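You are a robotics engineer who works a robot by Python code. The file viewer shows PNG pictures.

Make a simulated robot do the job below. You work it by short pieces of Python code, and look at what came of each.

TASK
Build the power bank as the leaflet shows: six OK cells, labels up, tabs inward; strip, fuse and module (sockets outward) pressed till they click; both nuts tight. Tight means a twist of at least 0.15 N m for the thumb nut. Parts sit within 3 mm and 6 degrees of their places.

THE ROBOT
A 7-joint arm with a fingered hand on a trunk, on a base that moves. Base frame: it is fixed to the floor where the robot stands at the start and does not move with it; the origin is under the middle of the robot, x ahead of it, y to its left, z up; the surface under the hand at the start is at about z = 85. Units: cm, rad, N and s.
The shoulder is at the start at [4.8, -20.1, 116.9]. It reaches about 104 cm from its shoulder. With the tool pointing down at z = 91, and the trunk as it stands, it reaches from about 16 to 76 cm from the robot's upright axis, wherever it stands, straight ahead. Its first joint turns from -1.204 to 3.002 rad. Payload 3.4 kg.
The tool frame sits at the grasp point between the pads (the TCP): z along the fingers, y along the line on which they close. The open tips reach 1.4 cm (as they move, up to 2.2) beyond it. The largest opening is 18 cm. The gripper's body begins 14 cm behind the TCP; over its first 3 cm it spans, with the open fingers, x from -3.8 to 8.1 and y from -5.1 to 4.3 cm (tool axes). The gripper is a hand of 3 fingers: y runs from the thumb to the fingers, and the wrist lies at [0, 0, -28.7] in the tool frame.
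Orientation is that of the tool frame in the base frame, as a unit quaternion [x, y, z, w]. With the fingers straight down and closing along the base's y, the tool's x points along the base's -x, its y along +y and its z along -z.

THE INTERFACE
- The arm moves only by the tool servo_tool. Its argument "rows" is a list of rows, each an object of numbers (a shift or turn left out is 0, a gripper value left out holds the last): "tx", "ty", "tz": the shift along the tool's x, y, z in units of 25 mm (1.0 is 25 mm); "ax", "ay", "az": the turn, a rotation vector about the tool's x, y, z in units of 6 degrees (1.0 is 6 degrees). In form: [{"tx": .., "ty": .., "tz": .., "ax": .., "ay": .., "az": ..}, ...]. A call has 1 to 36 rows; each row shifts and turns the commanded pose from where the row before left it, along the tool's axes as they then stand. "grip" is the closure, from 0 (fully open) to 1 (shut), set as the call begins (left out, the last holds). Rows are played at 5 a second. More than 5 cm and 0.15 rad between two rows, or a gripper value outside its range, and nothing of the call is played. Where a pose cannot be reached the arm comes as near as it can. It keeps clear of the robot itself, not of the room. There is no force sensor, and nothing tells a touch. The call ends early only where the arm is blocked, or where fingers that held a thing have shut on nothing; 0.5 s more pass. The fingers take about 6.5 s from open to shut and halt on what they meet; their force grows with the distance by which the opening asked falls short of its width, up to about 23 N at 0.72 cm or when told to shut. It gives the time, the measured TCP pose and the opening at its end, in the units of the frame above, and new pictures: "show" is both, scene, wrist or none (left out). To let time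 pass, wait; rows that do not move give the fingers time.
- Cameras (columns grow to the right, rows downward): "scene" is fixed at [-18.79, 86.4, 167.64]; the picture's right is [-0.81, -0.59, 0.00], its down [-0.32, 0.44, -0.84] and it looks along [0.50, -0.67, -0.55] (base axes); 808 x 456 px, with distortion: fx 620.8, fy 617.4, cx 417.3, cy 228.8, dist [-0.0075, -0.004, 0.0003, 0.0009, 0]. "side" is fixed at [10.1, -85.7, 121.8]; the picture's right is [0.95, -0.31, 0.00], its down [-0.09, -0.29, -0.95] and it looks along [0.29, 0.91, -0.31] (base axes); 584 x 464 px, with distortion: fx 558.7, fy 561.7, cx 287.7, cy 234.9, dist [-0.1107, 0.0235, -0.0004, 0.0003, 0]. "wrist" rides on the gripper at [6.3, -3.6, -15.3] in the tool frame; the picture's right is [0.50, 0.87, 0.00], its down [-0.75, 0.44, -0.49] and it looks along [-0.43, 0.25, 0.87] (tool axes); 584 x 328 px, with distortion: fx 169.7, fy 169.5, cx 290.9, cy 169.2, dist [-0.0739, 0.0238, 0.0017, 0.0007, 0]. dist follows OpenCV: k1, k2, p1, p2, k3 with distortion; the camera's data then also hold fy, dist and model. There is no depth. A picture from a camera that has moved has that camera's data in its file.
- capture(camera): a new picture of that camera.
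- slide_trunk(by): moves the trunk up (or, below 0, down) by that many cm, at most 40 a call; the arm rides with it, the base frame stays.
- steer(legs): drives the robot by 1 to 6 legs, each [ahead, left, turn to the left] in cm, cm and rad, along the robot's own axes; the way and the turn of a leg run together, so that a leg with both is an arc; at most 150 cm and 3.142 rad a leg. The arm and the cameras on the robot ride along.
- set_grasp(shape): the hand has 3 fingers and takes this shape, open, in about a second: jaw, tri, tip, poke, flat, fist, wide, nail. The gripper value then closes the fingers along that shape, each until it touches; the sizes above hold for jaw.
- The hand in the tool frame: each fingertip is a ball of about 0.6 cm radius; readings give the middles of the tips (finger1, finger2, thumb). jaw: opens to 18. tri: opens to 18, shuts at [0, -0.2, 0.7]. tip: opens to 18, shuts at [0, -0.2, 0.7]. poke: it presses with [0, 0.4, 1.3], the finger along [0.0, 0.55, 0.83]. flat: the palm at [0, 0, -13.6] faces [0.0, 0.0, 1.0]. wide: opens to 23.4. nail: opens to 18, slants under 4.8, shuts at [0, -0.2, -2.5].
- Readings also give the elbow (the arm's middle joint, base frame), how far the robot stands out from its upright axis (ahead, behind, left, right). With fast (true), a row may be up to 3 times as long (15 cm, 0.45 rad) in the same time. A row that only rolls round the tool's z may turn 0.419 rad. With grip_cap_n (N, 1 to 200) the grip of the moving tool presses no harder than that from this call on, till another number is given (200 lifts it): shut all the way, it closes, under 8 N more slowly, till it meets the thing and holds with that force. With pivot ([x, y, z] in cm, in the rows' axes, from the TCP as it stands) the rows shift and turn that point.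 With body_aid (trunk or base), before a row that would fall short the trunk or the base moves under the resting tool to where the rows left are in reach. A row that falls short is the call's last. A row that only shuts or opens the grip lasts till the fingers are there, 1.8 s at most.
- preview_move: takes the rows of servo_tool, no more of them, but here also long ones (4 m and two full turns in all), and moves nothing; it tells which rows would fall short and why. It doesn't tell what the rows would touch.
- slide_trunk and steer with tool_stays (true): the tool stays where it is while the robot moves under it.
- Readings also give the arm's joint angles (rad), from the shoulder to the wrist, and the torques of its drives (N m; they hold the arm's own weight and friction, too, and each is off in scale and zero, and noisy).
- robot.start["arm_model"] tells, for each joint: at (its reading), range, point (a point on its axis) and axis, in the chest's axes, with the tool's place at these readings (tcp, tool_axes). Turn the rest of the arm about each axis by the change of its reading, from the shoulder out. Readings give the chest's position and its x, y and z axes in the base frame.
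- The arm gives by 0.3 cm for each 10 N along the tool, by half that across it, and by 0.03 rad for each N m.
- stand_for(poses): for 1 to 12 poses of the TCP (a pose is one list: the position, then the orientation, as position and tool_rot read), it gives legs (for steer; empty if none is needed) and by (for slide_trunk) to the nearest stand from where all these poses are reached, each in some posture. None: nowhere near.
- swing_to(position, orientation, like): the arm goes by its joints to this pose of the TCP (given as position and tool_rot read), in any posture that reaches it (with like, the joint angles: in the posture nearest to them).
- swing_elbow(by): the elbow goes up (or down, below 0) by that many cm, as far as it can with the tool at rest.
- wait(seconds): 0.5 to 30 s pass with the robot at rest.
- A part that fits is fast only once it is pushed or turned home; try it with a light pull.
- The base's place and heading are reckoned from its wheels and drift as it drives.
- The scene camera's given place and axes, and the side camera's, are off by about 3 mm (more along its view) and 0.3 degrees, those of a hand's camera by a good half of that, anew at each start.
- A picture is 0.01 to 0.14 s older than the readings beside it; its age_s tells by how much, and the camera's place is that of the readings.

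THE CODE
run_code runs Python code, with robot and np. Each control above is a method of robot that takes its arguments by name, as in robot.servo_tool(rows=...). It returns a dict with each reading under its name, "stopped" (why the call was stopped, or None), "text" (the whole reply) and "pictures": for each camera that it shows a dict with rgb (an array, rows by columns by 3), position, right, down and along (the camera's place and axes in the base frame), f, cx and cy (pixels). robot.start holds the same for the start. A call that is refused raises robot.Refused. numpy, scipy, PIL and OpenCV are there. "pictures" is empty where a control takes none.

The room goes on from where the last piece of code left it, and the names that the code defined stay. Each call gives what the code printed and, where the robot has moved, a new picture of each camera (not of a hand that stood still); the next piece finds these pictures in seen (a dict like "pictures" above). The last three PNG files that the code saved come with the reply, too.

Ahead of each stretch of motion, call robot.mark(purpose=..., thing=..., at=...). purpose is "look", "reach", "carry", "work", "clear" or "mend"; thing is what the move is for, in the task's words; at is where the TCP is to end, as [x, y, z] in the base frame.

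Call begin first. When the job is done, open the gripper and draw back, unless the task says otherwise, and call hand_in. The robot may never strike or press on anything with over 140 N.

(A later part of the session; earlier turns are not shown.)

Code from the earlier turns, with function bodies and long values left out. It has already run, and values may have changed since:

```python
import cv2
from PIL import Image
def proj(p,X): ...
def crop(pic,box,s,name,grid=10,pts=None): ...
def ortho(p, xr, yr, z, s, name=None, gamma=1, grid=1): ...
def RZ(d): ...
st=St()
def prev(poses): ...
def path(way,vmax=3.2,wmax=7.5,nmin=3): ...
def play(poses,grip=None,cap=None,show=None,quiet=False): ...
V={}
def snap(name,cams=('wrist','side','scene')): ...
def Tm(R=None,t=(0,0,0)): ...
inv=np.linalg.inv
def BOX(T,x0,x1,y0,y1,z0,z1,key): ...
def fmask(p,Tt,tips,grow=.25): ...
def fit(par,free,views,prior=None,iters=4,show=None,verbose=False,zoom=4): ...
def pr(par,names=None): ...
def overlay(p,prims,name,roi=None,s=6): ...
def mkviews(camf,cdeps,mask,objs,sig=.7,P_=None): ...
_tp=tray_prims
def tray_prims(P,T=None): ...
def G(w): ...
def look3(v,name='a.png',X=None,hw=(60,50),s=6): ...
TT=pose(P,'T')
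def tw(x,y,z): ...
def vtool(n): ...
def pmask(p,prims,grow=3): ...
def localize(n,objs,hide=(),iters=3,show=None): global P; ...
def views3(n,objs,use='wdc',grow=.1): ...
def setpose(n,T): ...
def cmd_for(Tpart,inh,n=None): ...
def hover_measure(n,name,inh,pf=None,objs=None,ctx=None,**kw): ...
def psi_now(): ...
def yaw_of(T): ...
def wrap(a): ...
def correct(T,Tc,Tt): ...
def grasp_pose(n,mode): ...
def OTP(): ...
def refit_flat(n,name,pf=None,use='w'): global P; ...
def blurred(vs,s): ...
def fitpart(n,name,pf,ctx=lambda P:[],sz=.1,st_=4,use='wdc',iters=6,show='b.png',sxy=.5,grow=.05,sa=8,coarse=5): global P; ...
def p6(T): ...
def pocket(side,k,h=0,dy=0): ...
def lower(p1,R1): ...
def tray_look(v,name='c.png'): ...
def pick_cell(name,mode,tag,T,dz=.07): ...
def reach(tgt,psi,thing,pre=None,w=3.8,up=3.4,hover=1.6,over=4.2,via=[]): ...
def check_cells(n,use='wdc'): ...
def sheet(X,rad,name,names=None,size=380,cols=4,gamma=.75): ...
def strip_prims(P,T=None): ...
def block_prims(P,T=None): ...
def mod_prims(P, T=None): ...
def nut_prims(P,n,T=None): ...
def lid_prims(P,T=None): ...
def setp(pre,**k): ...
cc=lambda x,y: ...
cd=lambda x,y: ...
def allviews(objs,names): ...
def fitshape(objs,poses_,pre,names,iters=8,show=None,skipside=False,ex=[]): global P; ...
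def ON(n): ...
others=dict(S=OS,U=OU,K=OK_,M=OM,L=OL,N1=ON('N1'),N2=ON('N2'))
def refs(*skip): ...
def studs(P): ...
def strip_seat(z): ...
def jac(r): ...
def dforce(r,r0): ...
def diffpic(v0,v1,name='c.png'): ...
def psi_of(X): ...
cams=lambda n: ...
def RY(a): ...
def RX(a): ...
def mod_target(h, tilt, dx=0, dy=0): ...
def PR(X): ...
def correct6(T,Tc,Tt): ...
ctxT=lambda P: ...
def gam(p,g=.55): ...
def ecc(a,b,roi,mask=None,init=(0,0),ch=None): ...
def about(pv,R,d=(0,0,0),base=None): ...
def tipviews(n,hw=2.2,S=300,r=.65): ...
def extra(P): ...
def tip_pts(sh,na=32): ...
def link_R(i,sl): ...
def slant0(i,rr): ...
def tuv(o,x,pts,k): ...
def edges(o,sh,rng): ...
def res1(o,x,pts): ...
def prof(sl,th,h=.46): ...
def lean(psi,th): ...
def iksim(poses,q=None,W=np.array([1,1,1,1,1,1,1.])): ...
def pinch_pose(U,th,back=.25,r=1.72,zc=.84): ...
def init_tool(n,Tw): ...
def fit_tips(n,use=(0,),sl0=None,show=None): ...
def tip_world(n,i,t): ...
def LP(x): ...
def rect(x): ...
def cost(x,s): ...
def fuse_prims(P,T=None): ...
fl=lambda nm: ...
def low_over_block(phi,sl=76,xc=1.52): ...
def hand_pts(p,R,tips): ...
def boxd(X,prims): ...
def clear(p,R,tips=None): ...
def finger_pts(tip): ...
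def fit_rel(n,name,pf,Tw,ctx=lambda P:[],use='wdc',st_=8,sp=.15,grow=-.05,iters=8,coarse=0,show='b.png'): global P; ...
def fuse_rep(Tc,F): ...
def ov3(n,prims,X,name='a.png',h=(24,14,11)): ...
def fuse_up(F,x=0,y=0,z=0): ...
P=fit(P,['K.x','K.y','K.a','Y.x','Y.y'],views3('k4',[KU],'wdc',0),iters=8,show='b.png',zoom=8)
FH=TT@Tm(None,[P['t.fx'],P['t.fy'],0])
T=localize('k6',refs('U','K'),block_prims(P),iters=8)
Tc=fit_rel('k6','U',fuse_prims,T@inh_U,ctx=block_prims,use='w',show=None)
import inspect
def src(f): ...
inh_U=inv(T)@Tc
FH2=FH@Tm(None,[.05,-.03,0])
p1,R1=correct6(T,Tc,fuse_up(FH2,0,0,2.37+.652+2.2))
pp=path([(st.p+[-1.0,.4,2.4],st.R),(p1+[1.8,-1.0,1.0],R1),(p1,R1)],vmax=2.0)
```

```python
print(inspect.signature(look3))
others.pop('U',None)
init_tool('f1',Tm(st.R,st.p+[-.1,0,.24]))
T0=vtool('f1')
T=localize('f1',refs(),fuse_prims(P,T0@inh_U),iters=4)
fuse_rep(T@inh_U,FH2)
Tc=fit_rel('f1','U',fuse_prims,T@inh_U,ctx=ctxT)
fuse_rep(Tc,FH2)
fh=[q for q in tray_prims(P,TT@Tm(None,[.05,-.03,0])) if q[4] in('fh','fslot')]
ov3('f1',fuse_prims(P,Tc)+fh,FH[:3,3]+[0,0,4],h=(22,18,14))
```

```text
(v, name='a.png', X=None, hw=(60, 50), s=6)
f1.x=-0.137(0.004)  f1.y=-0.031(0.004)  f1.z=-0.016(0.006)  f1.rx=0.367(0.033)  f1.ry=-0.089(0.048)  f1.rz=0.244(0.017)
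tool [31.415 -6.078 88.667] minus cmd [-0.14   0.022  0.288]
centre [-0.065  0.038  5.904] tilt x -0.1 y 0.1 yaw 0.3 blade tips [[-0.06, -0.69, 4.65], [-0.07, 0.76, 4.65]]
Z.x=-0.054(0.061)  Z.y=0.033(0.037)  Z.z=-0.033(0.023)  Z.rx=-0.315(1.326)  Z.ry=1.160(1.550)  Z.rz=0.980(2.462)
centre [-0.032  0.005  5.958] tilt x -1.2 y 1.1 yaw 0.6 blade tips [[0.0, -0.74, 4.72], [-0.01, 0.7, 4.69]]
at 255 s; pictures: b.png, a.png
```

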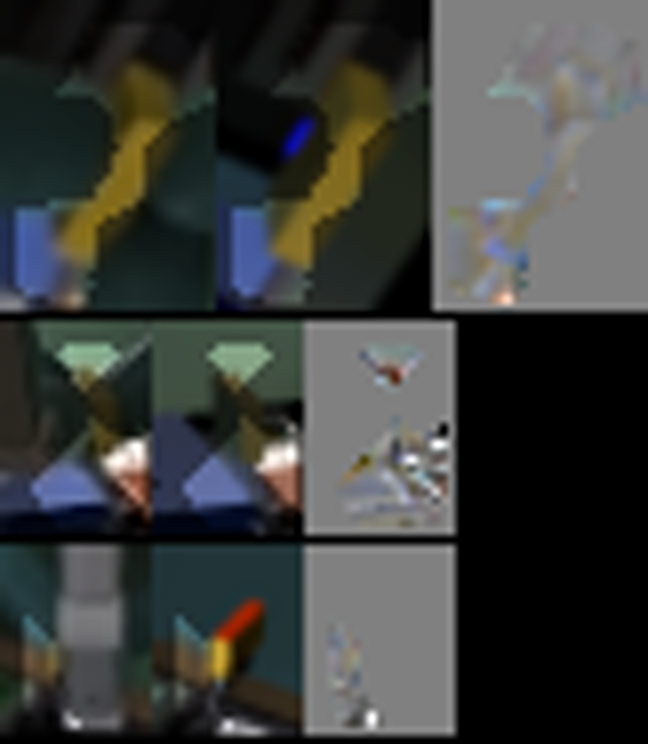

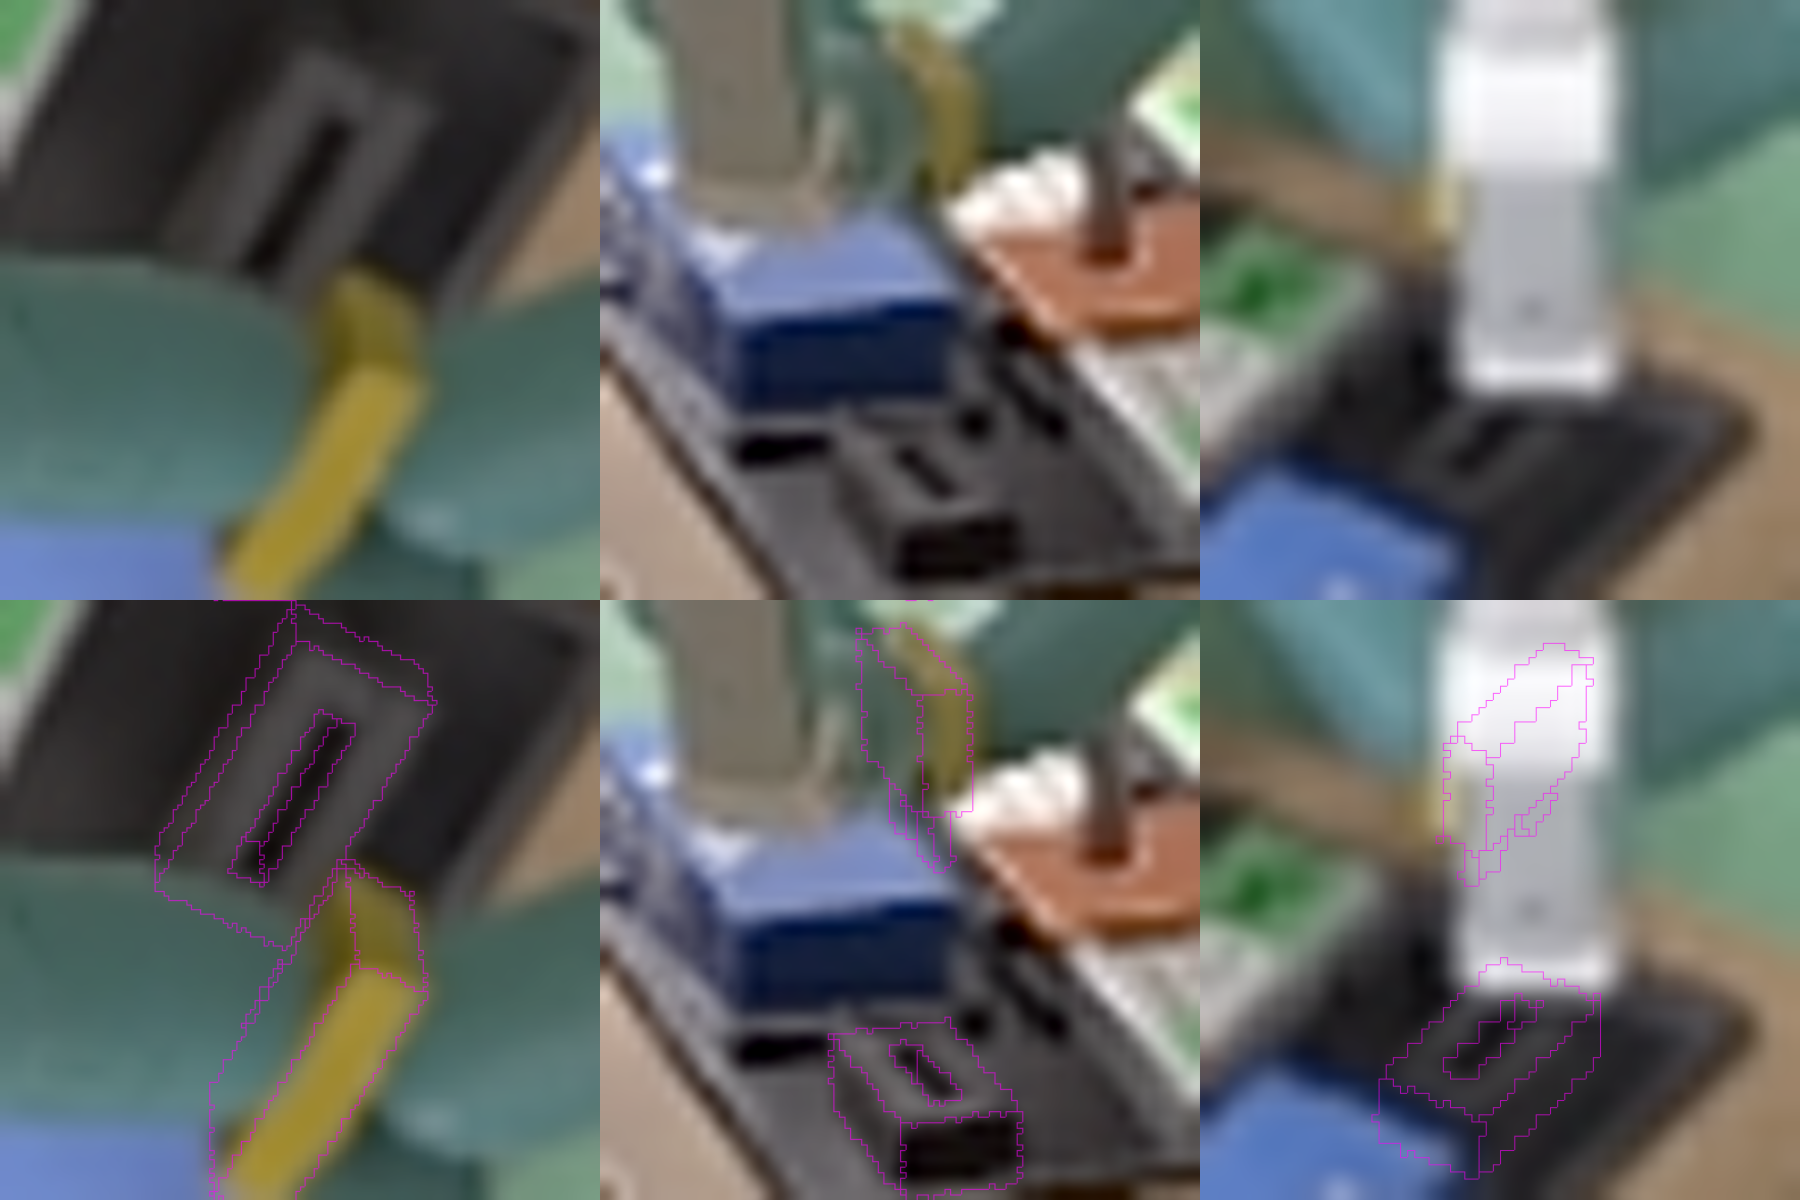

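```python
def holder_prims(P):
    T_=FH@Tm(RZ(P['H.a']),[P['H.x'],P['H.y'],0]);g=lambda k:P['h.'+k];f=P['t.floor'];o=[]
    for s in(1,-1):
        o.append(BOX(T_,s*g('fw0'),s*g('fw'),-g('fl'),g('fl'),f,g('fh'),'fh'));o.append(BOX(T_,-g('fw0'),g('fw0'),s*g('fl0'),s*g('fl'),f,g('fh'),'fh'))
    o.append(BOX(T_,-g('fw0'),g('fw0'),-g('fl0'),g('fl0'),f,g('fh')-.01,'fslot'));return o
print([k for k in P if k.startswith(('H.','h.'))])
for k in 'xya': P['HH.'+k]=0.
def holder_prims(P):
    T_=FH@Tm(RZ(P['HH.a']),[P['HH.x'],P['HH.y'],0]);g=lambda k:P['hh.'+k];f=P['t.floor'];o=[]
    for s in(1,-1):
        o.append(BOX(T_,s*g('fw0'),s*g('fw'),-g('fl'),g('fl'),f,g('fh'),'fh'));o.append(BOX(T_,-g('fw0'),g('fw0'),s*g('fl0'),s*g('fl'),f,g('fh'),'fh'))
    o.append(BOX(T_,-g('fw0'),g('fw0'),-g('fl0'),g('fl0'),f,g('fh')-.01,'fslot'));return o
for k in ('fw0','fw','fl0','fl','fh'): P['hh.'+k]=P['t.'+k]
cx_=[q for q in ctxT(P) if q[4] not in('fh','fslot')]
def fit_holder(n,use,free,Tc=None,show=None):
    vs=views3(n,[(holder_prims,['HH','hh'])],use,.05)
    for vw in vs:
        vw['mask']=vw['mask']*(1-pmask(vw['cam'](P),holder_prims(P),3))*(pmask(vw['cam'](P),fuse_prims(P,Tc),2) if Tc is not None else 1);vw['prims']=lambda P:holder_prims(P)+cx_
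    Q=fit(P,free,vs,iters=6,show=show,zoom=8);pr(Q);return Q
for use in ('w','d','c'): fit_holder('f1',use,['HH.x','HH.y'],Tc)
fit_holder('k6','dc',['HH.x','HH.y'])
Q=fit_holder('f1','wdc',['HH.x','HH.y','HH.a']+['hh.'+k for k in ('fw0','fw','fl0','fl','fh')],Tc,'b.png')
```

```text
['H.x', 'H.y', 'H.a']
HH.x=-0.002(0.011)  HH.y=-0.030(0.025)
HH.x=0.052(0.024)  HH.y=-0.022(0.046)
HH.x=0.037(0.138)  HH.y=0.359(0.263)
HH.x=0.064(0.014)  HH.y=-0.027(0.032)
HH.x=0.009(0.011)  HH.y=-0.054(0.032)  HH.a=0.210(1.004)  hh.fw0=0.164(0.018)  hh.fw=0.579(0.019)  hh.fl0=0.769(0.037)  hh.fl=1.193(0.036)  hh.fh=2.402(0.023)
at 255 s; pictures: b.png
```

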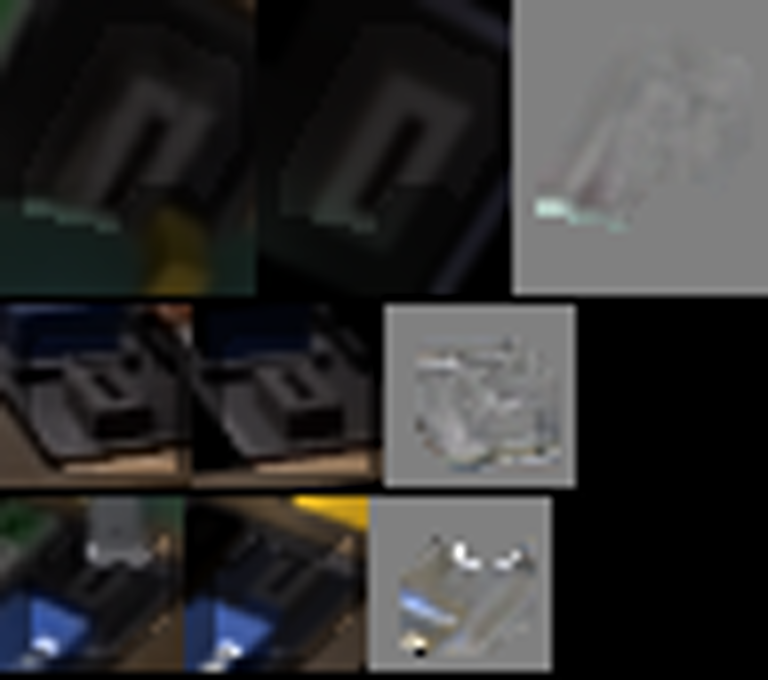

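```python
inh_U2=inv(T)@Tc
lower(st.p+[-.01,-.02,-2.05],st.R);snap('f2')
init_tool('f2',Tm(st.R,st.p+[-.13,0.02,.27]))
T0=vtool('f2')
T=localize('f2',refs(),fuse_prims(P,T0@inh_U),iters=4)
FHw=FH@Tm(None,[0,-.035,0])
fuse_rep(T@inh_U,FHw);fuse_rep(T@inh_U2,FHw)
Tc=fit_rel('f2','U',fuse_prims,T@inh_U,ctx=ctxT)
fuse_rep(Tc,FHw)
for use in ('w','d'): fit_holder('f2',use,['HH.x','HH.y'],Tc)
P['HH.x']=.02;P['HH.y']=-.035
ov3('f2',fuse_prims(P,Tc)+holder_prims(P),FH[:3,3]+[0,0,3],h=(20,14,12))
```

```text
t 256.2 pos [31.57, -6.04, 86.66] err [0.025 0.08  0.331] rot err [-0.204  0.112 -0.102] w 0.71 stop None
   tips [[0.49, 0.48, -2.59], [-0.59, 0.51, -2.77], [0.0, -0.85, -2.55]] q [2.11, 0.571, -2.108, 2.253, -1.361, 1.115, 1.517] tau [16.47, -1.4, 7.35, -1.58, 0.71, -0.21, 0.04]
f2.x=-0.126(0.003)  f2.y=-0.017(0.003)  f2.z=-0.054(0.006)  f2.rx=0.261(0.032)  f2.ry=-0.191(0.049)  f2.rz=0.174(0.016)
tool [31.437 -6.079 86.641] minus cmd [-0.108  0.041  0.311]
centre [0.009 0.042 3.877] tilt x 0.0 y 0.2 yaw 0.3 blade tips [[0.01, -0.69, 2.62], [0.0, 0.76, 2.62]]
centre [0.042 0.009 3.931] tilt x -1.2 y 1.1 yaw 0.6 blade tips [[0.08, -0.74, 2.69], [0.06, 0.71, 2.66]]
Z.x=-0.037(0.078)  Z.y=0.020(0.058)  Z.z=-0.054(0.037)  Z.rx=1.021(2.795)  Z.ry=1.915(3.079)  Z.rz=0.170(4.059)
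centre [0.063 0.023 3.914] tilt x -1.9 y 0.3 yaw -0.7 blade tips [[0.1, -0.71, 2.66], [0.11, 0.74, 2.65]]
HH.x=0.018(0.130)  HH.y=-0.042(0.152)
HH.x=0.066(0.052)  HH.y=-0.046(0.106)
at 256 s; pictures: scene, wrist, side, b.png, a.png
```

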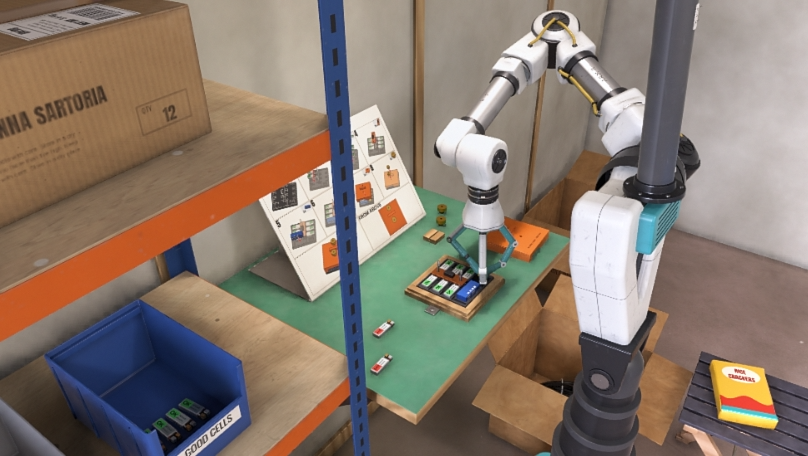

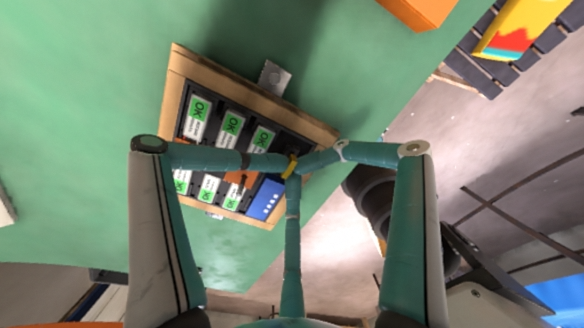

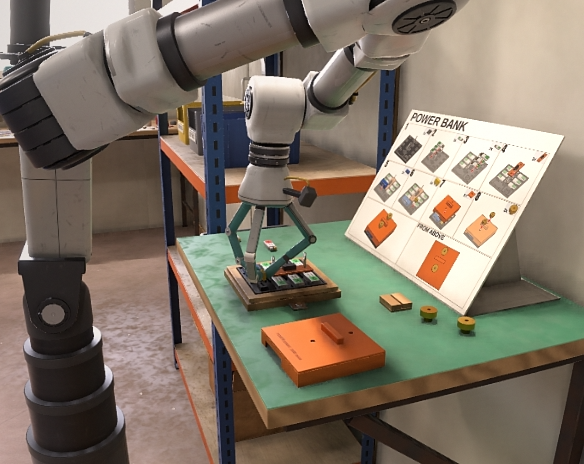

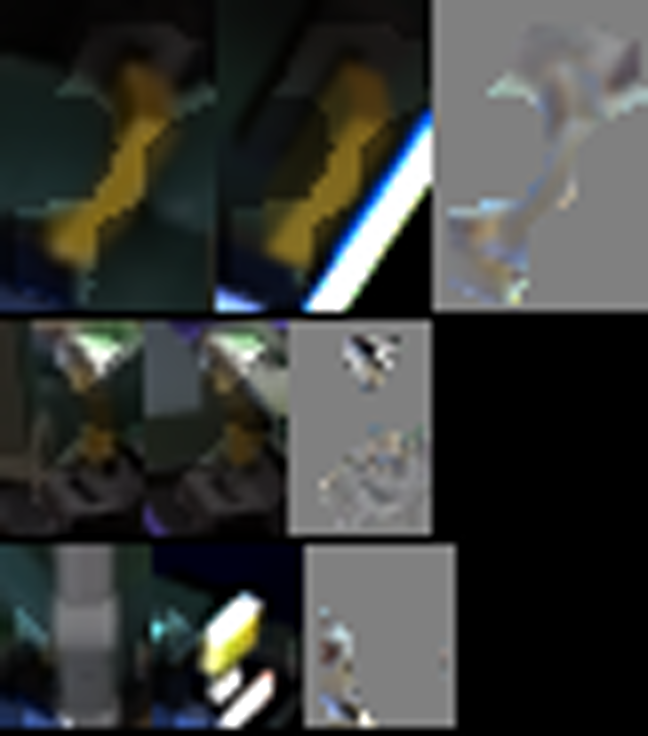

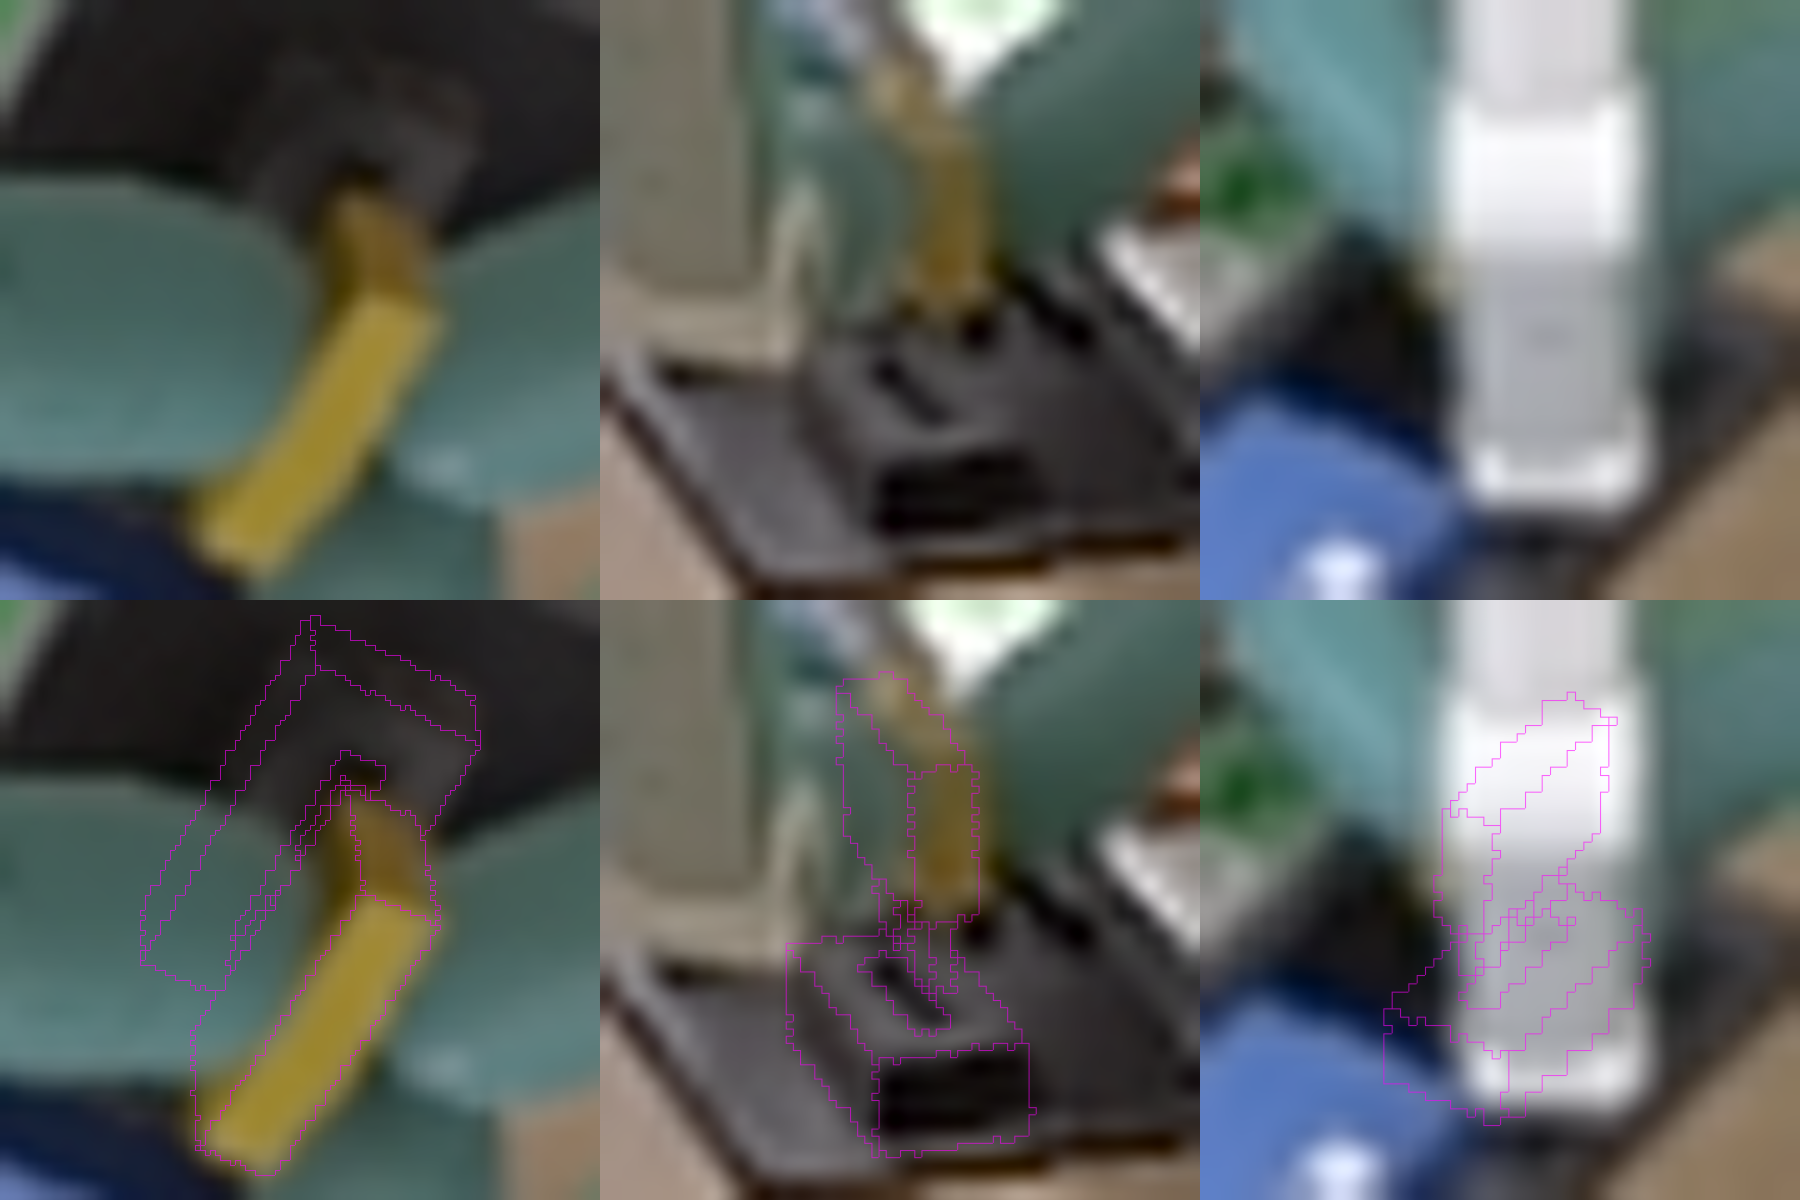

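```python
r0=st.last;p0=st.p.copy()
play([(p0+[-.035,-.02,-z],st.R) for z in (.08,.2,.38,.56,.72)]);snap('f3')
print('force',100*dforce(st.last,r0))
def fuse_meas(n,off=(-.11,.04,.3),inh=None,h=(20,14,12)):
    inh=inh_U if inh is None else inh
    init_tool(n,Tm(st.R,st.p+off));T0=vtool(n)
    T=localize(n,refs(),fuse_prims(P,T0@inh),iters=4)
    fuse_rep(T@inh,FHw)
    Tc=fit_rel(n,'U',fuse_prims,T@inh,ctx=ctxT);fuse_rep(Tc,FHw)
    ov3(n,fuse_prims(P,Tc)+holder_prims(P),FH[:3,3]+[0,0,3],h=h);return T,Tc
T,Tc=fuse_meas('f3')
```

```text
t 257.5 pos [31.38, -6.08, 86.08] err [-0.13   0.06   0.471] rot err [-0.366  0.112 -0.096] w 0.73 stop None
   tips [[0.53, 0.47, -2.76], [-0.59, 0.51, -2.77], [0.0, -0.85, -2.55]] q [2.1, 0.567, -2.115, 2.253, -1.379, 1.108, 1.525] tau [15.62, -0.67, 6.23, -1.87, 0.27, -0.16, -0.14]
force [ 0.682 -0.252 -3.681]
f3.x=-0.189(0.003)  f3.y=-0.029(0.003)  f3.z=-0.011(0.006)  f3.rx=0.244(0.032)  f3.ry=-0.089(0.048)  f3.rz=0.134(0.015)
tool [31.357 -6.096 86.055] minus cmd [-0.153  0.043  0.445]
centre [-0.076  0.027  3.292] tilt x -0.1 y 0.2 yaw 0.3 blade tips [[-0.07, -0.7, 2.04], [-0.08, 0.75, 2.03]]
Z.x=-0.125(0.072)  Z.y=0.014(0.046)  Z.z=-0.050(0.029)  Z.rx=1.707(2.022)  Z.ry=0.791(1.989)  Z.rz=-0.842(2.841)
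centre [-0.026  0.014  3.417] tilt x -0.9 y -0.6 yaw -1.4 blade tips [[-0.02, -0.7, 2.15], [0.01, 0.75, 2.17]]
at 258 s; pictures: scene, wrist, side, b.png, a.png
```

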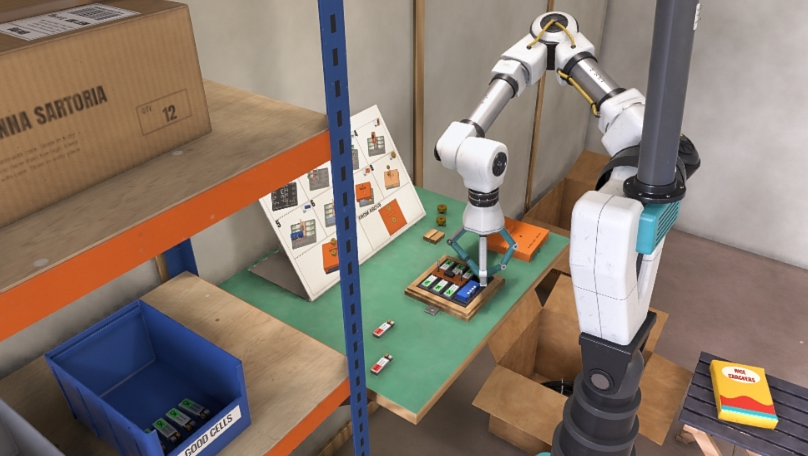

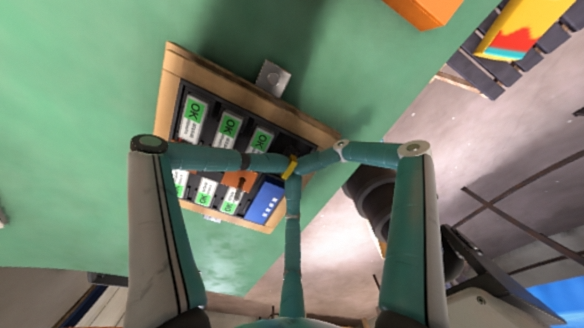

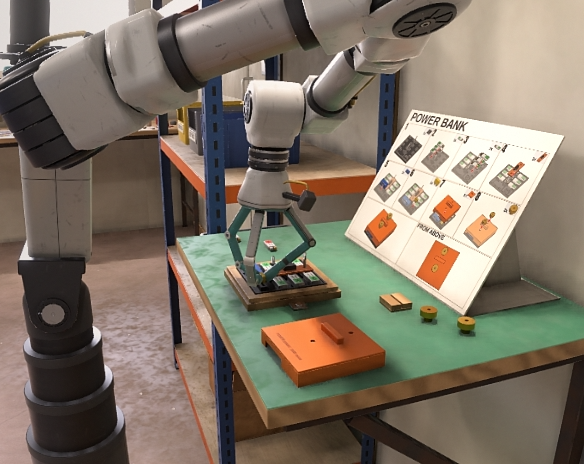

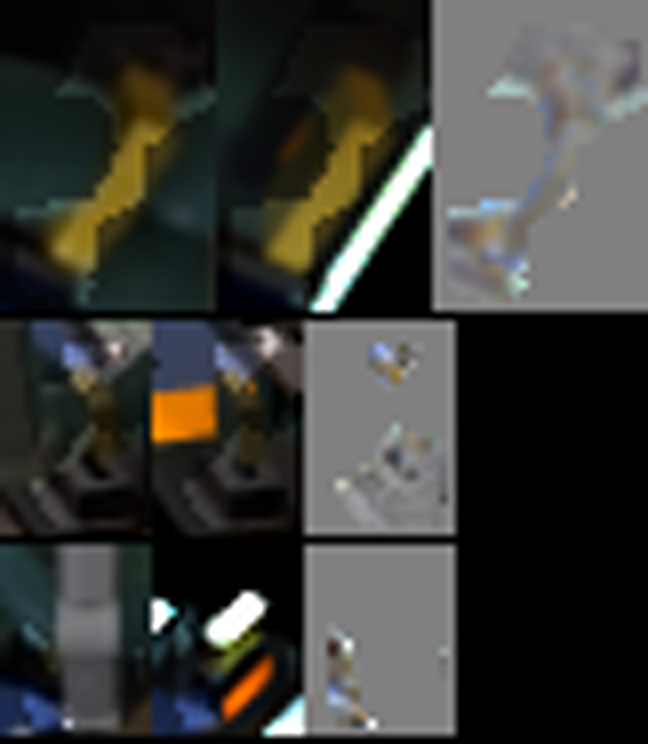

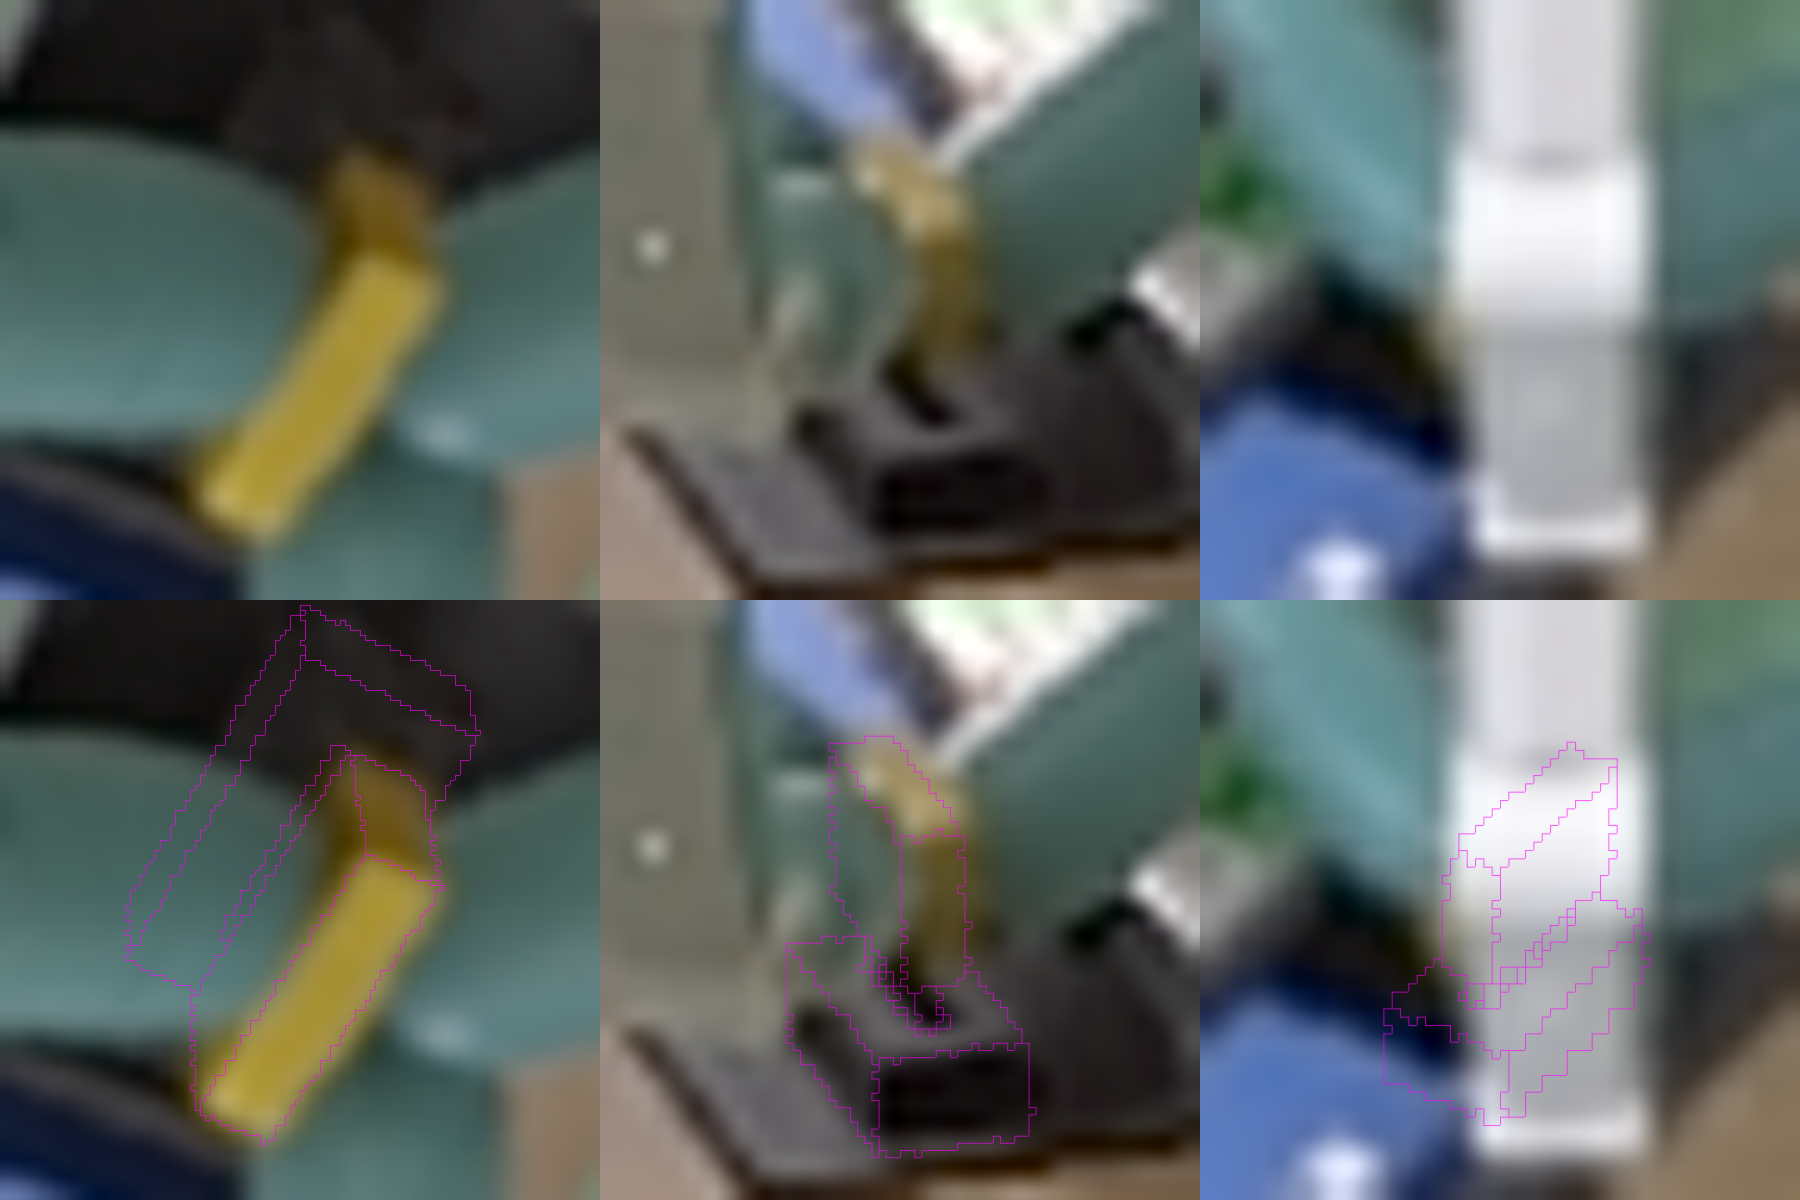

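```python
robot.mark(purpose='work',thing='fuse',at=[31.45,-6.1,85.6])
p0=st.p.copy()
play([(p0+[.03*z/.45,0,-z],st.R) for z in (.1,.22,.34,.45)]);snap('f4')
print('force',100*dforce(st.last,r0))
T,Tc=fuse_meas('f4',off=np.array(st.last['position'])-st.p)
```

```text
t 258.5 pos [31.43, -5.99, 85.7] err [-0.11   0.15   0.541] rot err [-0.285  0.031 -0.1  ] w 0.77 stop None
   tips [[0.53, 0.47, -2.76], [-0.59, 0.51, -2.77], [-0.06, -0.92, -2.7]] q [2.094, 0.565, -2.117, 2.251, -1.386, 1.105, 1.529] tau [15.22, -0.79, 5.65, -1.4, 0.09, -0.19, -0.12]
force [ 0.404 -0.157 -6.154]
f4.x=-0.245(0.003)  f4.y=0.097(0.003)  f4.z=0.200(0.006)  f4.rx=0.327(0.031)  f4.ry=-0.057(0.047)  f4.rz=0.204(0.015)
tool [31.367 -6.054 85.765] minus cmd [-0.172  0.086  0.605]
centre [-0.063  0.067  3.002] tilt x -0.1 y 0.1 yaw 0.3 blade tips [[-0.06, -0.66, 1.75], [-0.07, 0.79, 1.74]]
Z.x=-0.132(0.066)  Z.y=-0.047(0.043)  Z.z=0.032(0.032)  Z.rx=1.263(2.141)  Z.ry=1.327(1.956)  Z.rz=0.635(2.877)
centre [-0.095  0.114  3.134] tilt x -1.4 y 0.8 yaw -0.9 blade tips [[-0.08, -0.63, 1.89], [-0.05, 0.82, 1.87]]
at 259 s; pictures: scene, wrist, side, b.png, a.png
```

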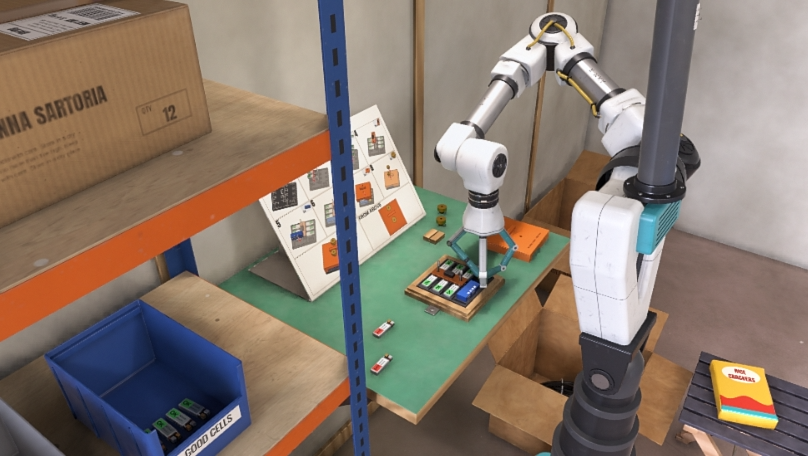

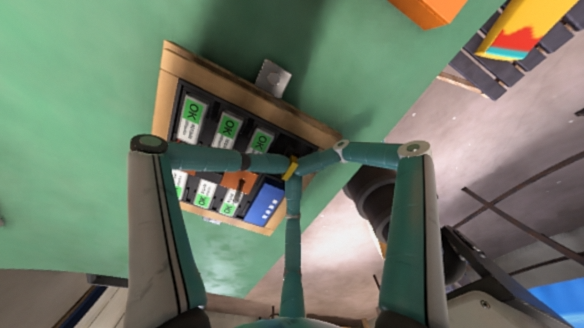

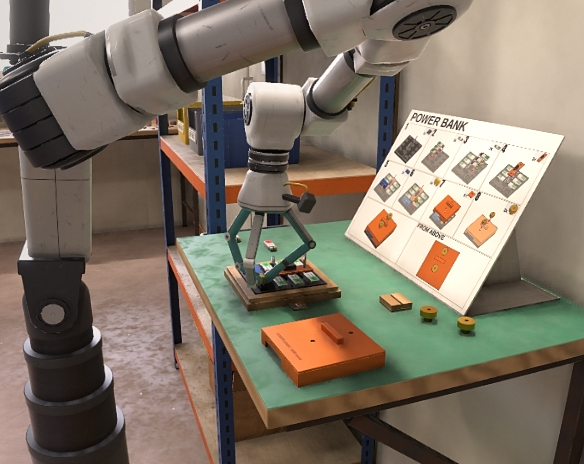

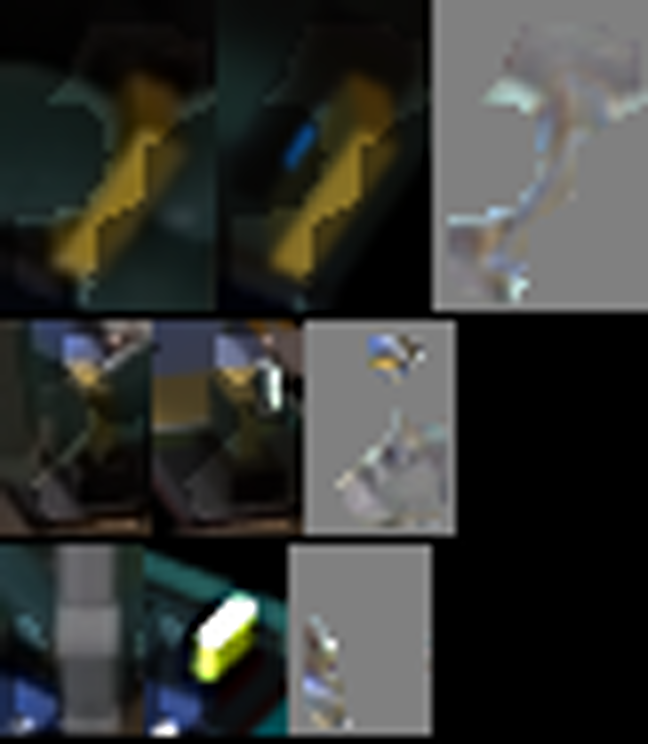

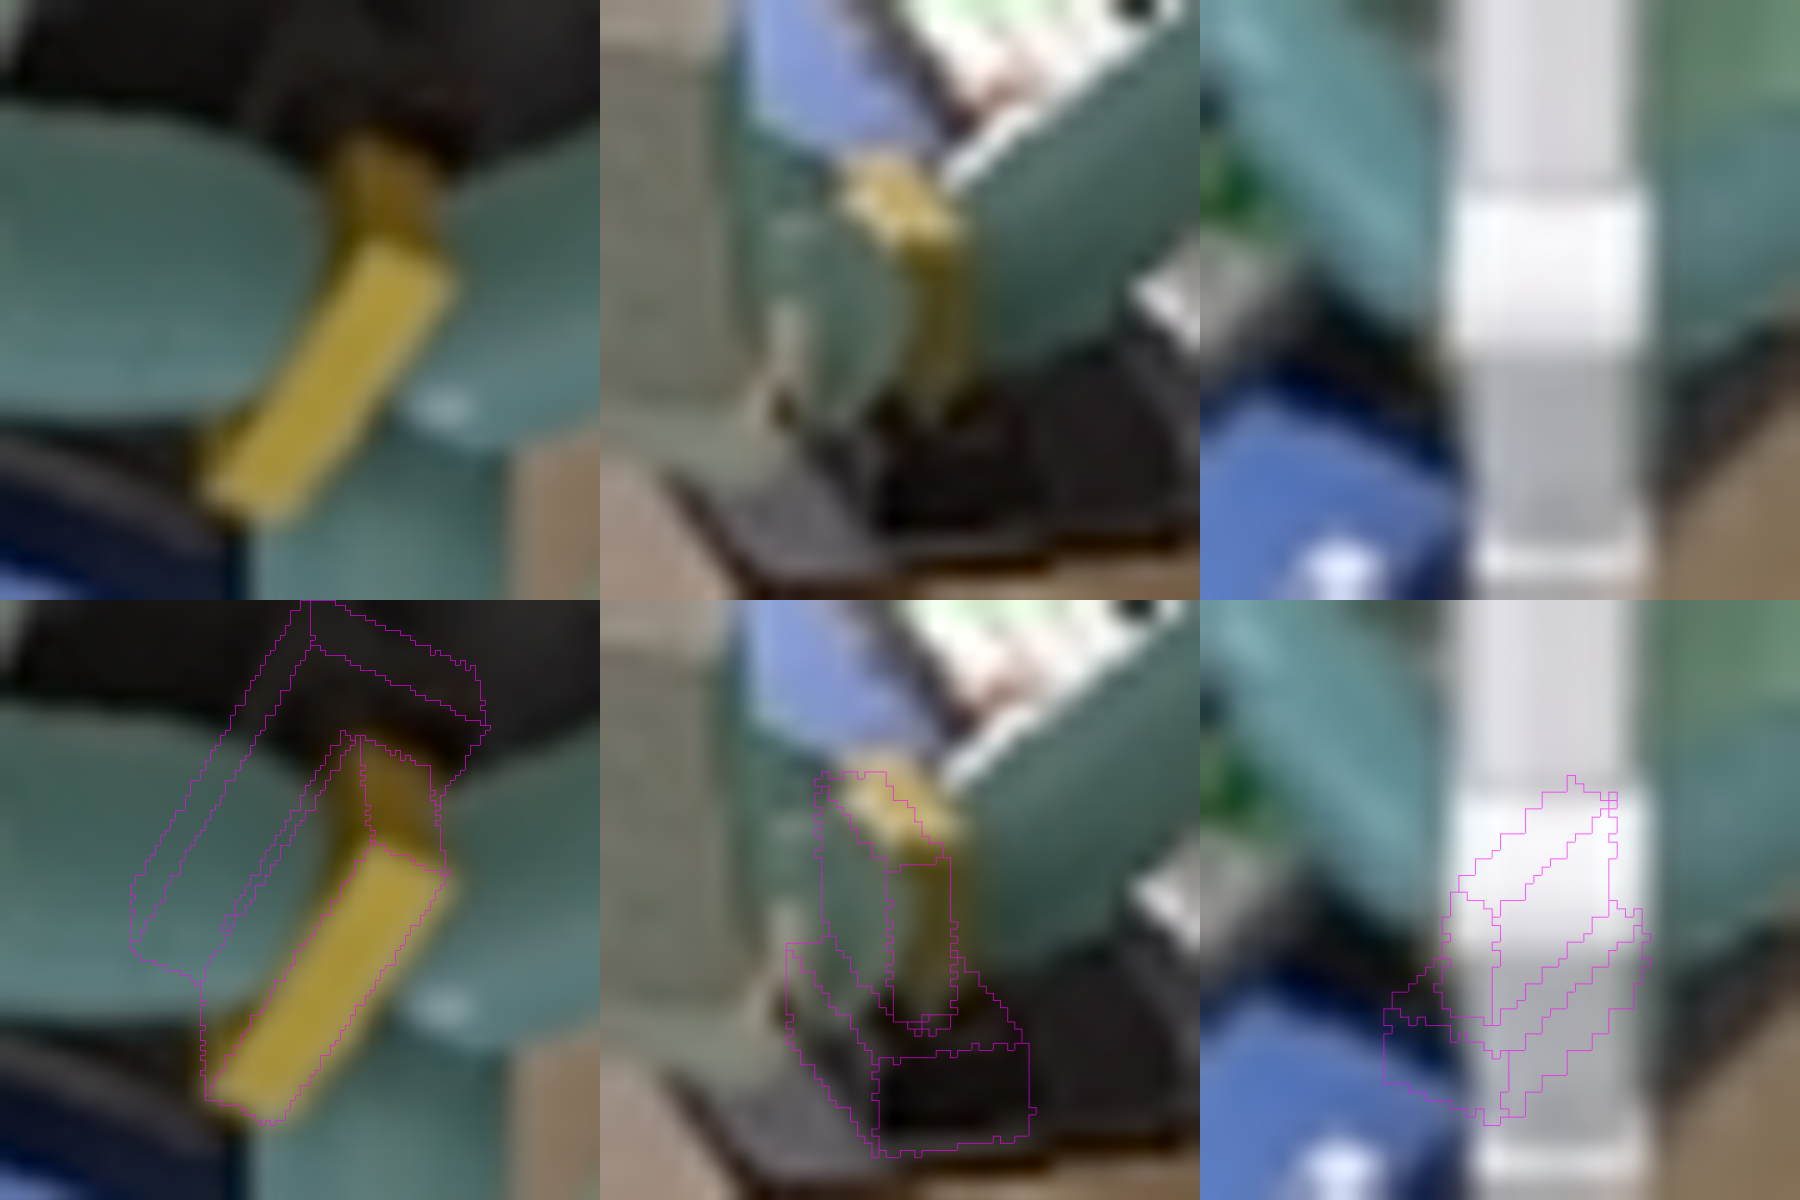

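```python
def strip_view(ns,X,name='a.png',h=(14,10),g_=.55,k=420):
    rows=[]
    for ci,h_ in ((0,h[0]),(1,h[1])):
        o=[]
        for n in ns:
            p_=cams(n)[ci];u=proj(cams(ns[-1])[ci],X).round().astype(int)
            im=cv2.resize(gam(p_,g_)['rgb'][u[1]-h_:u[1]+h_,u[0]-h_:u[0]+h_],(k,k),interpolation=cv2.INTER_CUBIC)
            for j in range(0,2*h_,2): cv2.line(im,(0,int((j+.5)*k/2/h_)),(10,int((j+.5)*k/2/h_)),(255,255,0),1)
            o.append(im)
        rows.append(np.hstack(o))
    o=[]
    for n in ns:
        p_=cams(n)[1];h_=h[1];a_=p_['rgb'][u[1]-h_:u[1]+h_,u[0]-h_:u[0]+h_].astype(float)
        o.append(cv2.resize(np.clip(255*(a_.mean(2)/90)**.6,0,255).astype(np.uint8),(k,k),interpolation=cv2.INTER_NEAREST)[...,None].repeat(3,2))
    rows.append(np.hstack(o));Image.fromarray(np.vstack(rows)).save(name);return u
u=strip_view(['f1','f2','f3','f4'],FH[:3,3]+[0,0,3.2]);print(u)
np.set_printoptions(linewidth=200)
for n in ('f2','f3','f4'): print(n);print(V[n]['side']['rgb'][u[1]-11:u[1]+10,u[0]-4:u[0]+6,0].astype(int).T)
```

```text
[262 279]
f2
[[ 53  27  66  75  55  46  53  68  72  73  64  58  47  42  57  54  41  30  28  31  46]
 [ 92  48  55  64  53  43  42  44  44  40  38  41  51  39  57  56  53  44  40  28  29]
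 [ 94  86  86  71  52  46  42  40  38  39  46  57  54  27  41  35  55  60  55  38  29]
 [ 79 108 114  85  57  47  48  46  46  50  56  53  37  22  27   6  36  60  62  31   4]
 [ 74  92  92  85  78  53  49  49  51  53  69  66  26  34  45  28  16  36  60  22   3]
 [122  91  98  87  88  69  63  60  59  64  65  69  54  33  42  45  30  18  57  21   5]
 [223 178 131  83  84  68  66  66  70  72  71  72  48  30  36  50  46  36  63  15   6]
 [237 164  85  60  64  57  59  61  67  68  69  72  27   3  21  46  48  50  54   5   6]
 [194  70  49  46  43  38  37  35  37  33  22  32  22  16  29  45  43  50  41   6   7]
 [ 69  48  51  46  38  32  29  26  26  24  17   5  31  37  41  40  37  37  30   8   8]]
f3
[[105 104 102  71  39  30  84  62  51  49  52  58  59  53  47  54  59  21  19  23  45]
 [110 105 107 105  76  77  71  57  50  47  43  37  36  40  44  61  65  41  32  21  23]
 [ 78  82 112 118 115 124 139  65  54  53  51  47  49  57  63  64  63  63  53  33  22]
 [ 54  58  99 118 123 126 129  92  59  53  53  56  61  63  37  14  39  61  64  30   3]
 [ 56  54  52  74 114 127 133 142 124  74  62  67  57  43  22  11   7  30  62  21   5]
 [103  51  47  33  79 138 125 141 118  73  59  59  49  46  44  41  18   5  55  18   4]
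 [219 136  74  77 148 143  96 118 101  64  60  56  53  49  48  51  42  20  52  12   6]
 [255 219 145 181 147  65  58  63  62  49  44  48  42  33  38  45  51  45  43   5   6]
 [253 195 166 188  82  55  52  46  41  36  33  34  32  22  30  37  37  49  35   5   6]
 [215 228 191 105  55  55  52  43  38  33  31  30  31  34  35  31  31  33  26   9   8]]
f4
[[104  99  99  99  97  57  41  53  61  51  46  51  51  51  46  42  42  46  24  19  40]
 [109 103  99  98 104 121  96 115  66  55  51  49  45  43  40  40  49  52  26  17  20]
 [ 80  81 104  98 100 150 159 180 107  60  55  54  52  50  53  54  43  19  30  34  24]
 [ 54  64  99  96 101 161 166 165 171 100  60  58  56  57  57  45  16   6  12  16   4]
 [ 55  52  66  86  98 122 153 167 159  81  50  53  52  49  39  36  26  15   9   7   5]
 [101  46  40  57  79  72 109 141 163  85  49  44  41  40  42  43  37  28  11   8   6]
 [217 145  86  37  46 142 144  88 114  72  48  43  44  42  43  42  22   8  14   9   7]
 [255 234 161  67 113 191  80  55  59  47  40  36  34  33  32  24  11  11  17   8   8]
 [254 207 126 176 204  90  52  53  47  38  34  30  26  26  29  18  11  13  14   8   7]
 [211 190 146 221  99  52  52  50  43  37  30  26  23  23  27  15  13   9   9   7   7]]
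at 259 s; pictures: a.png
```

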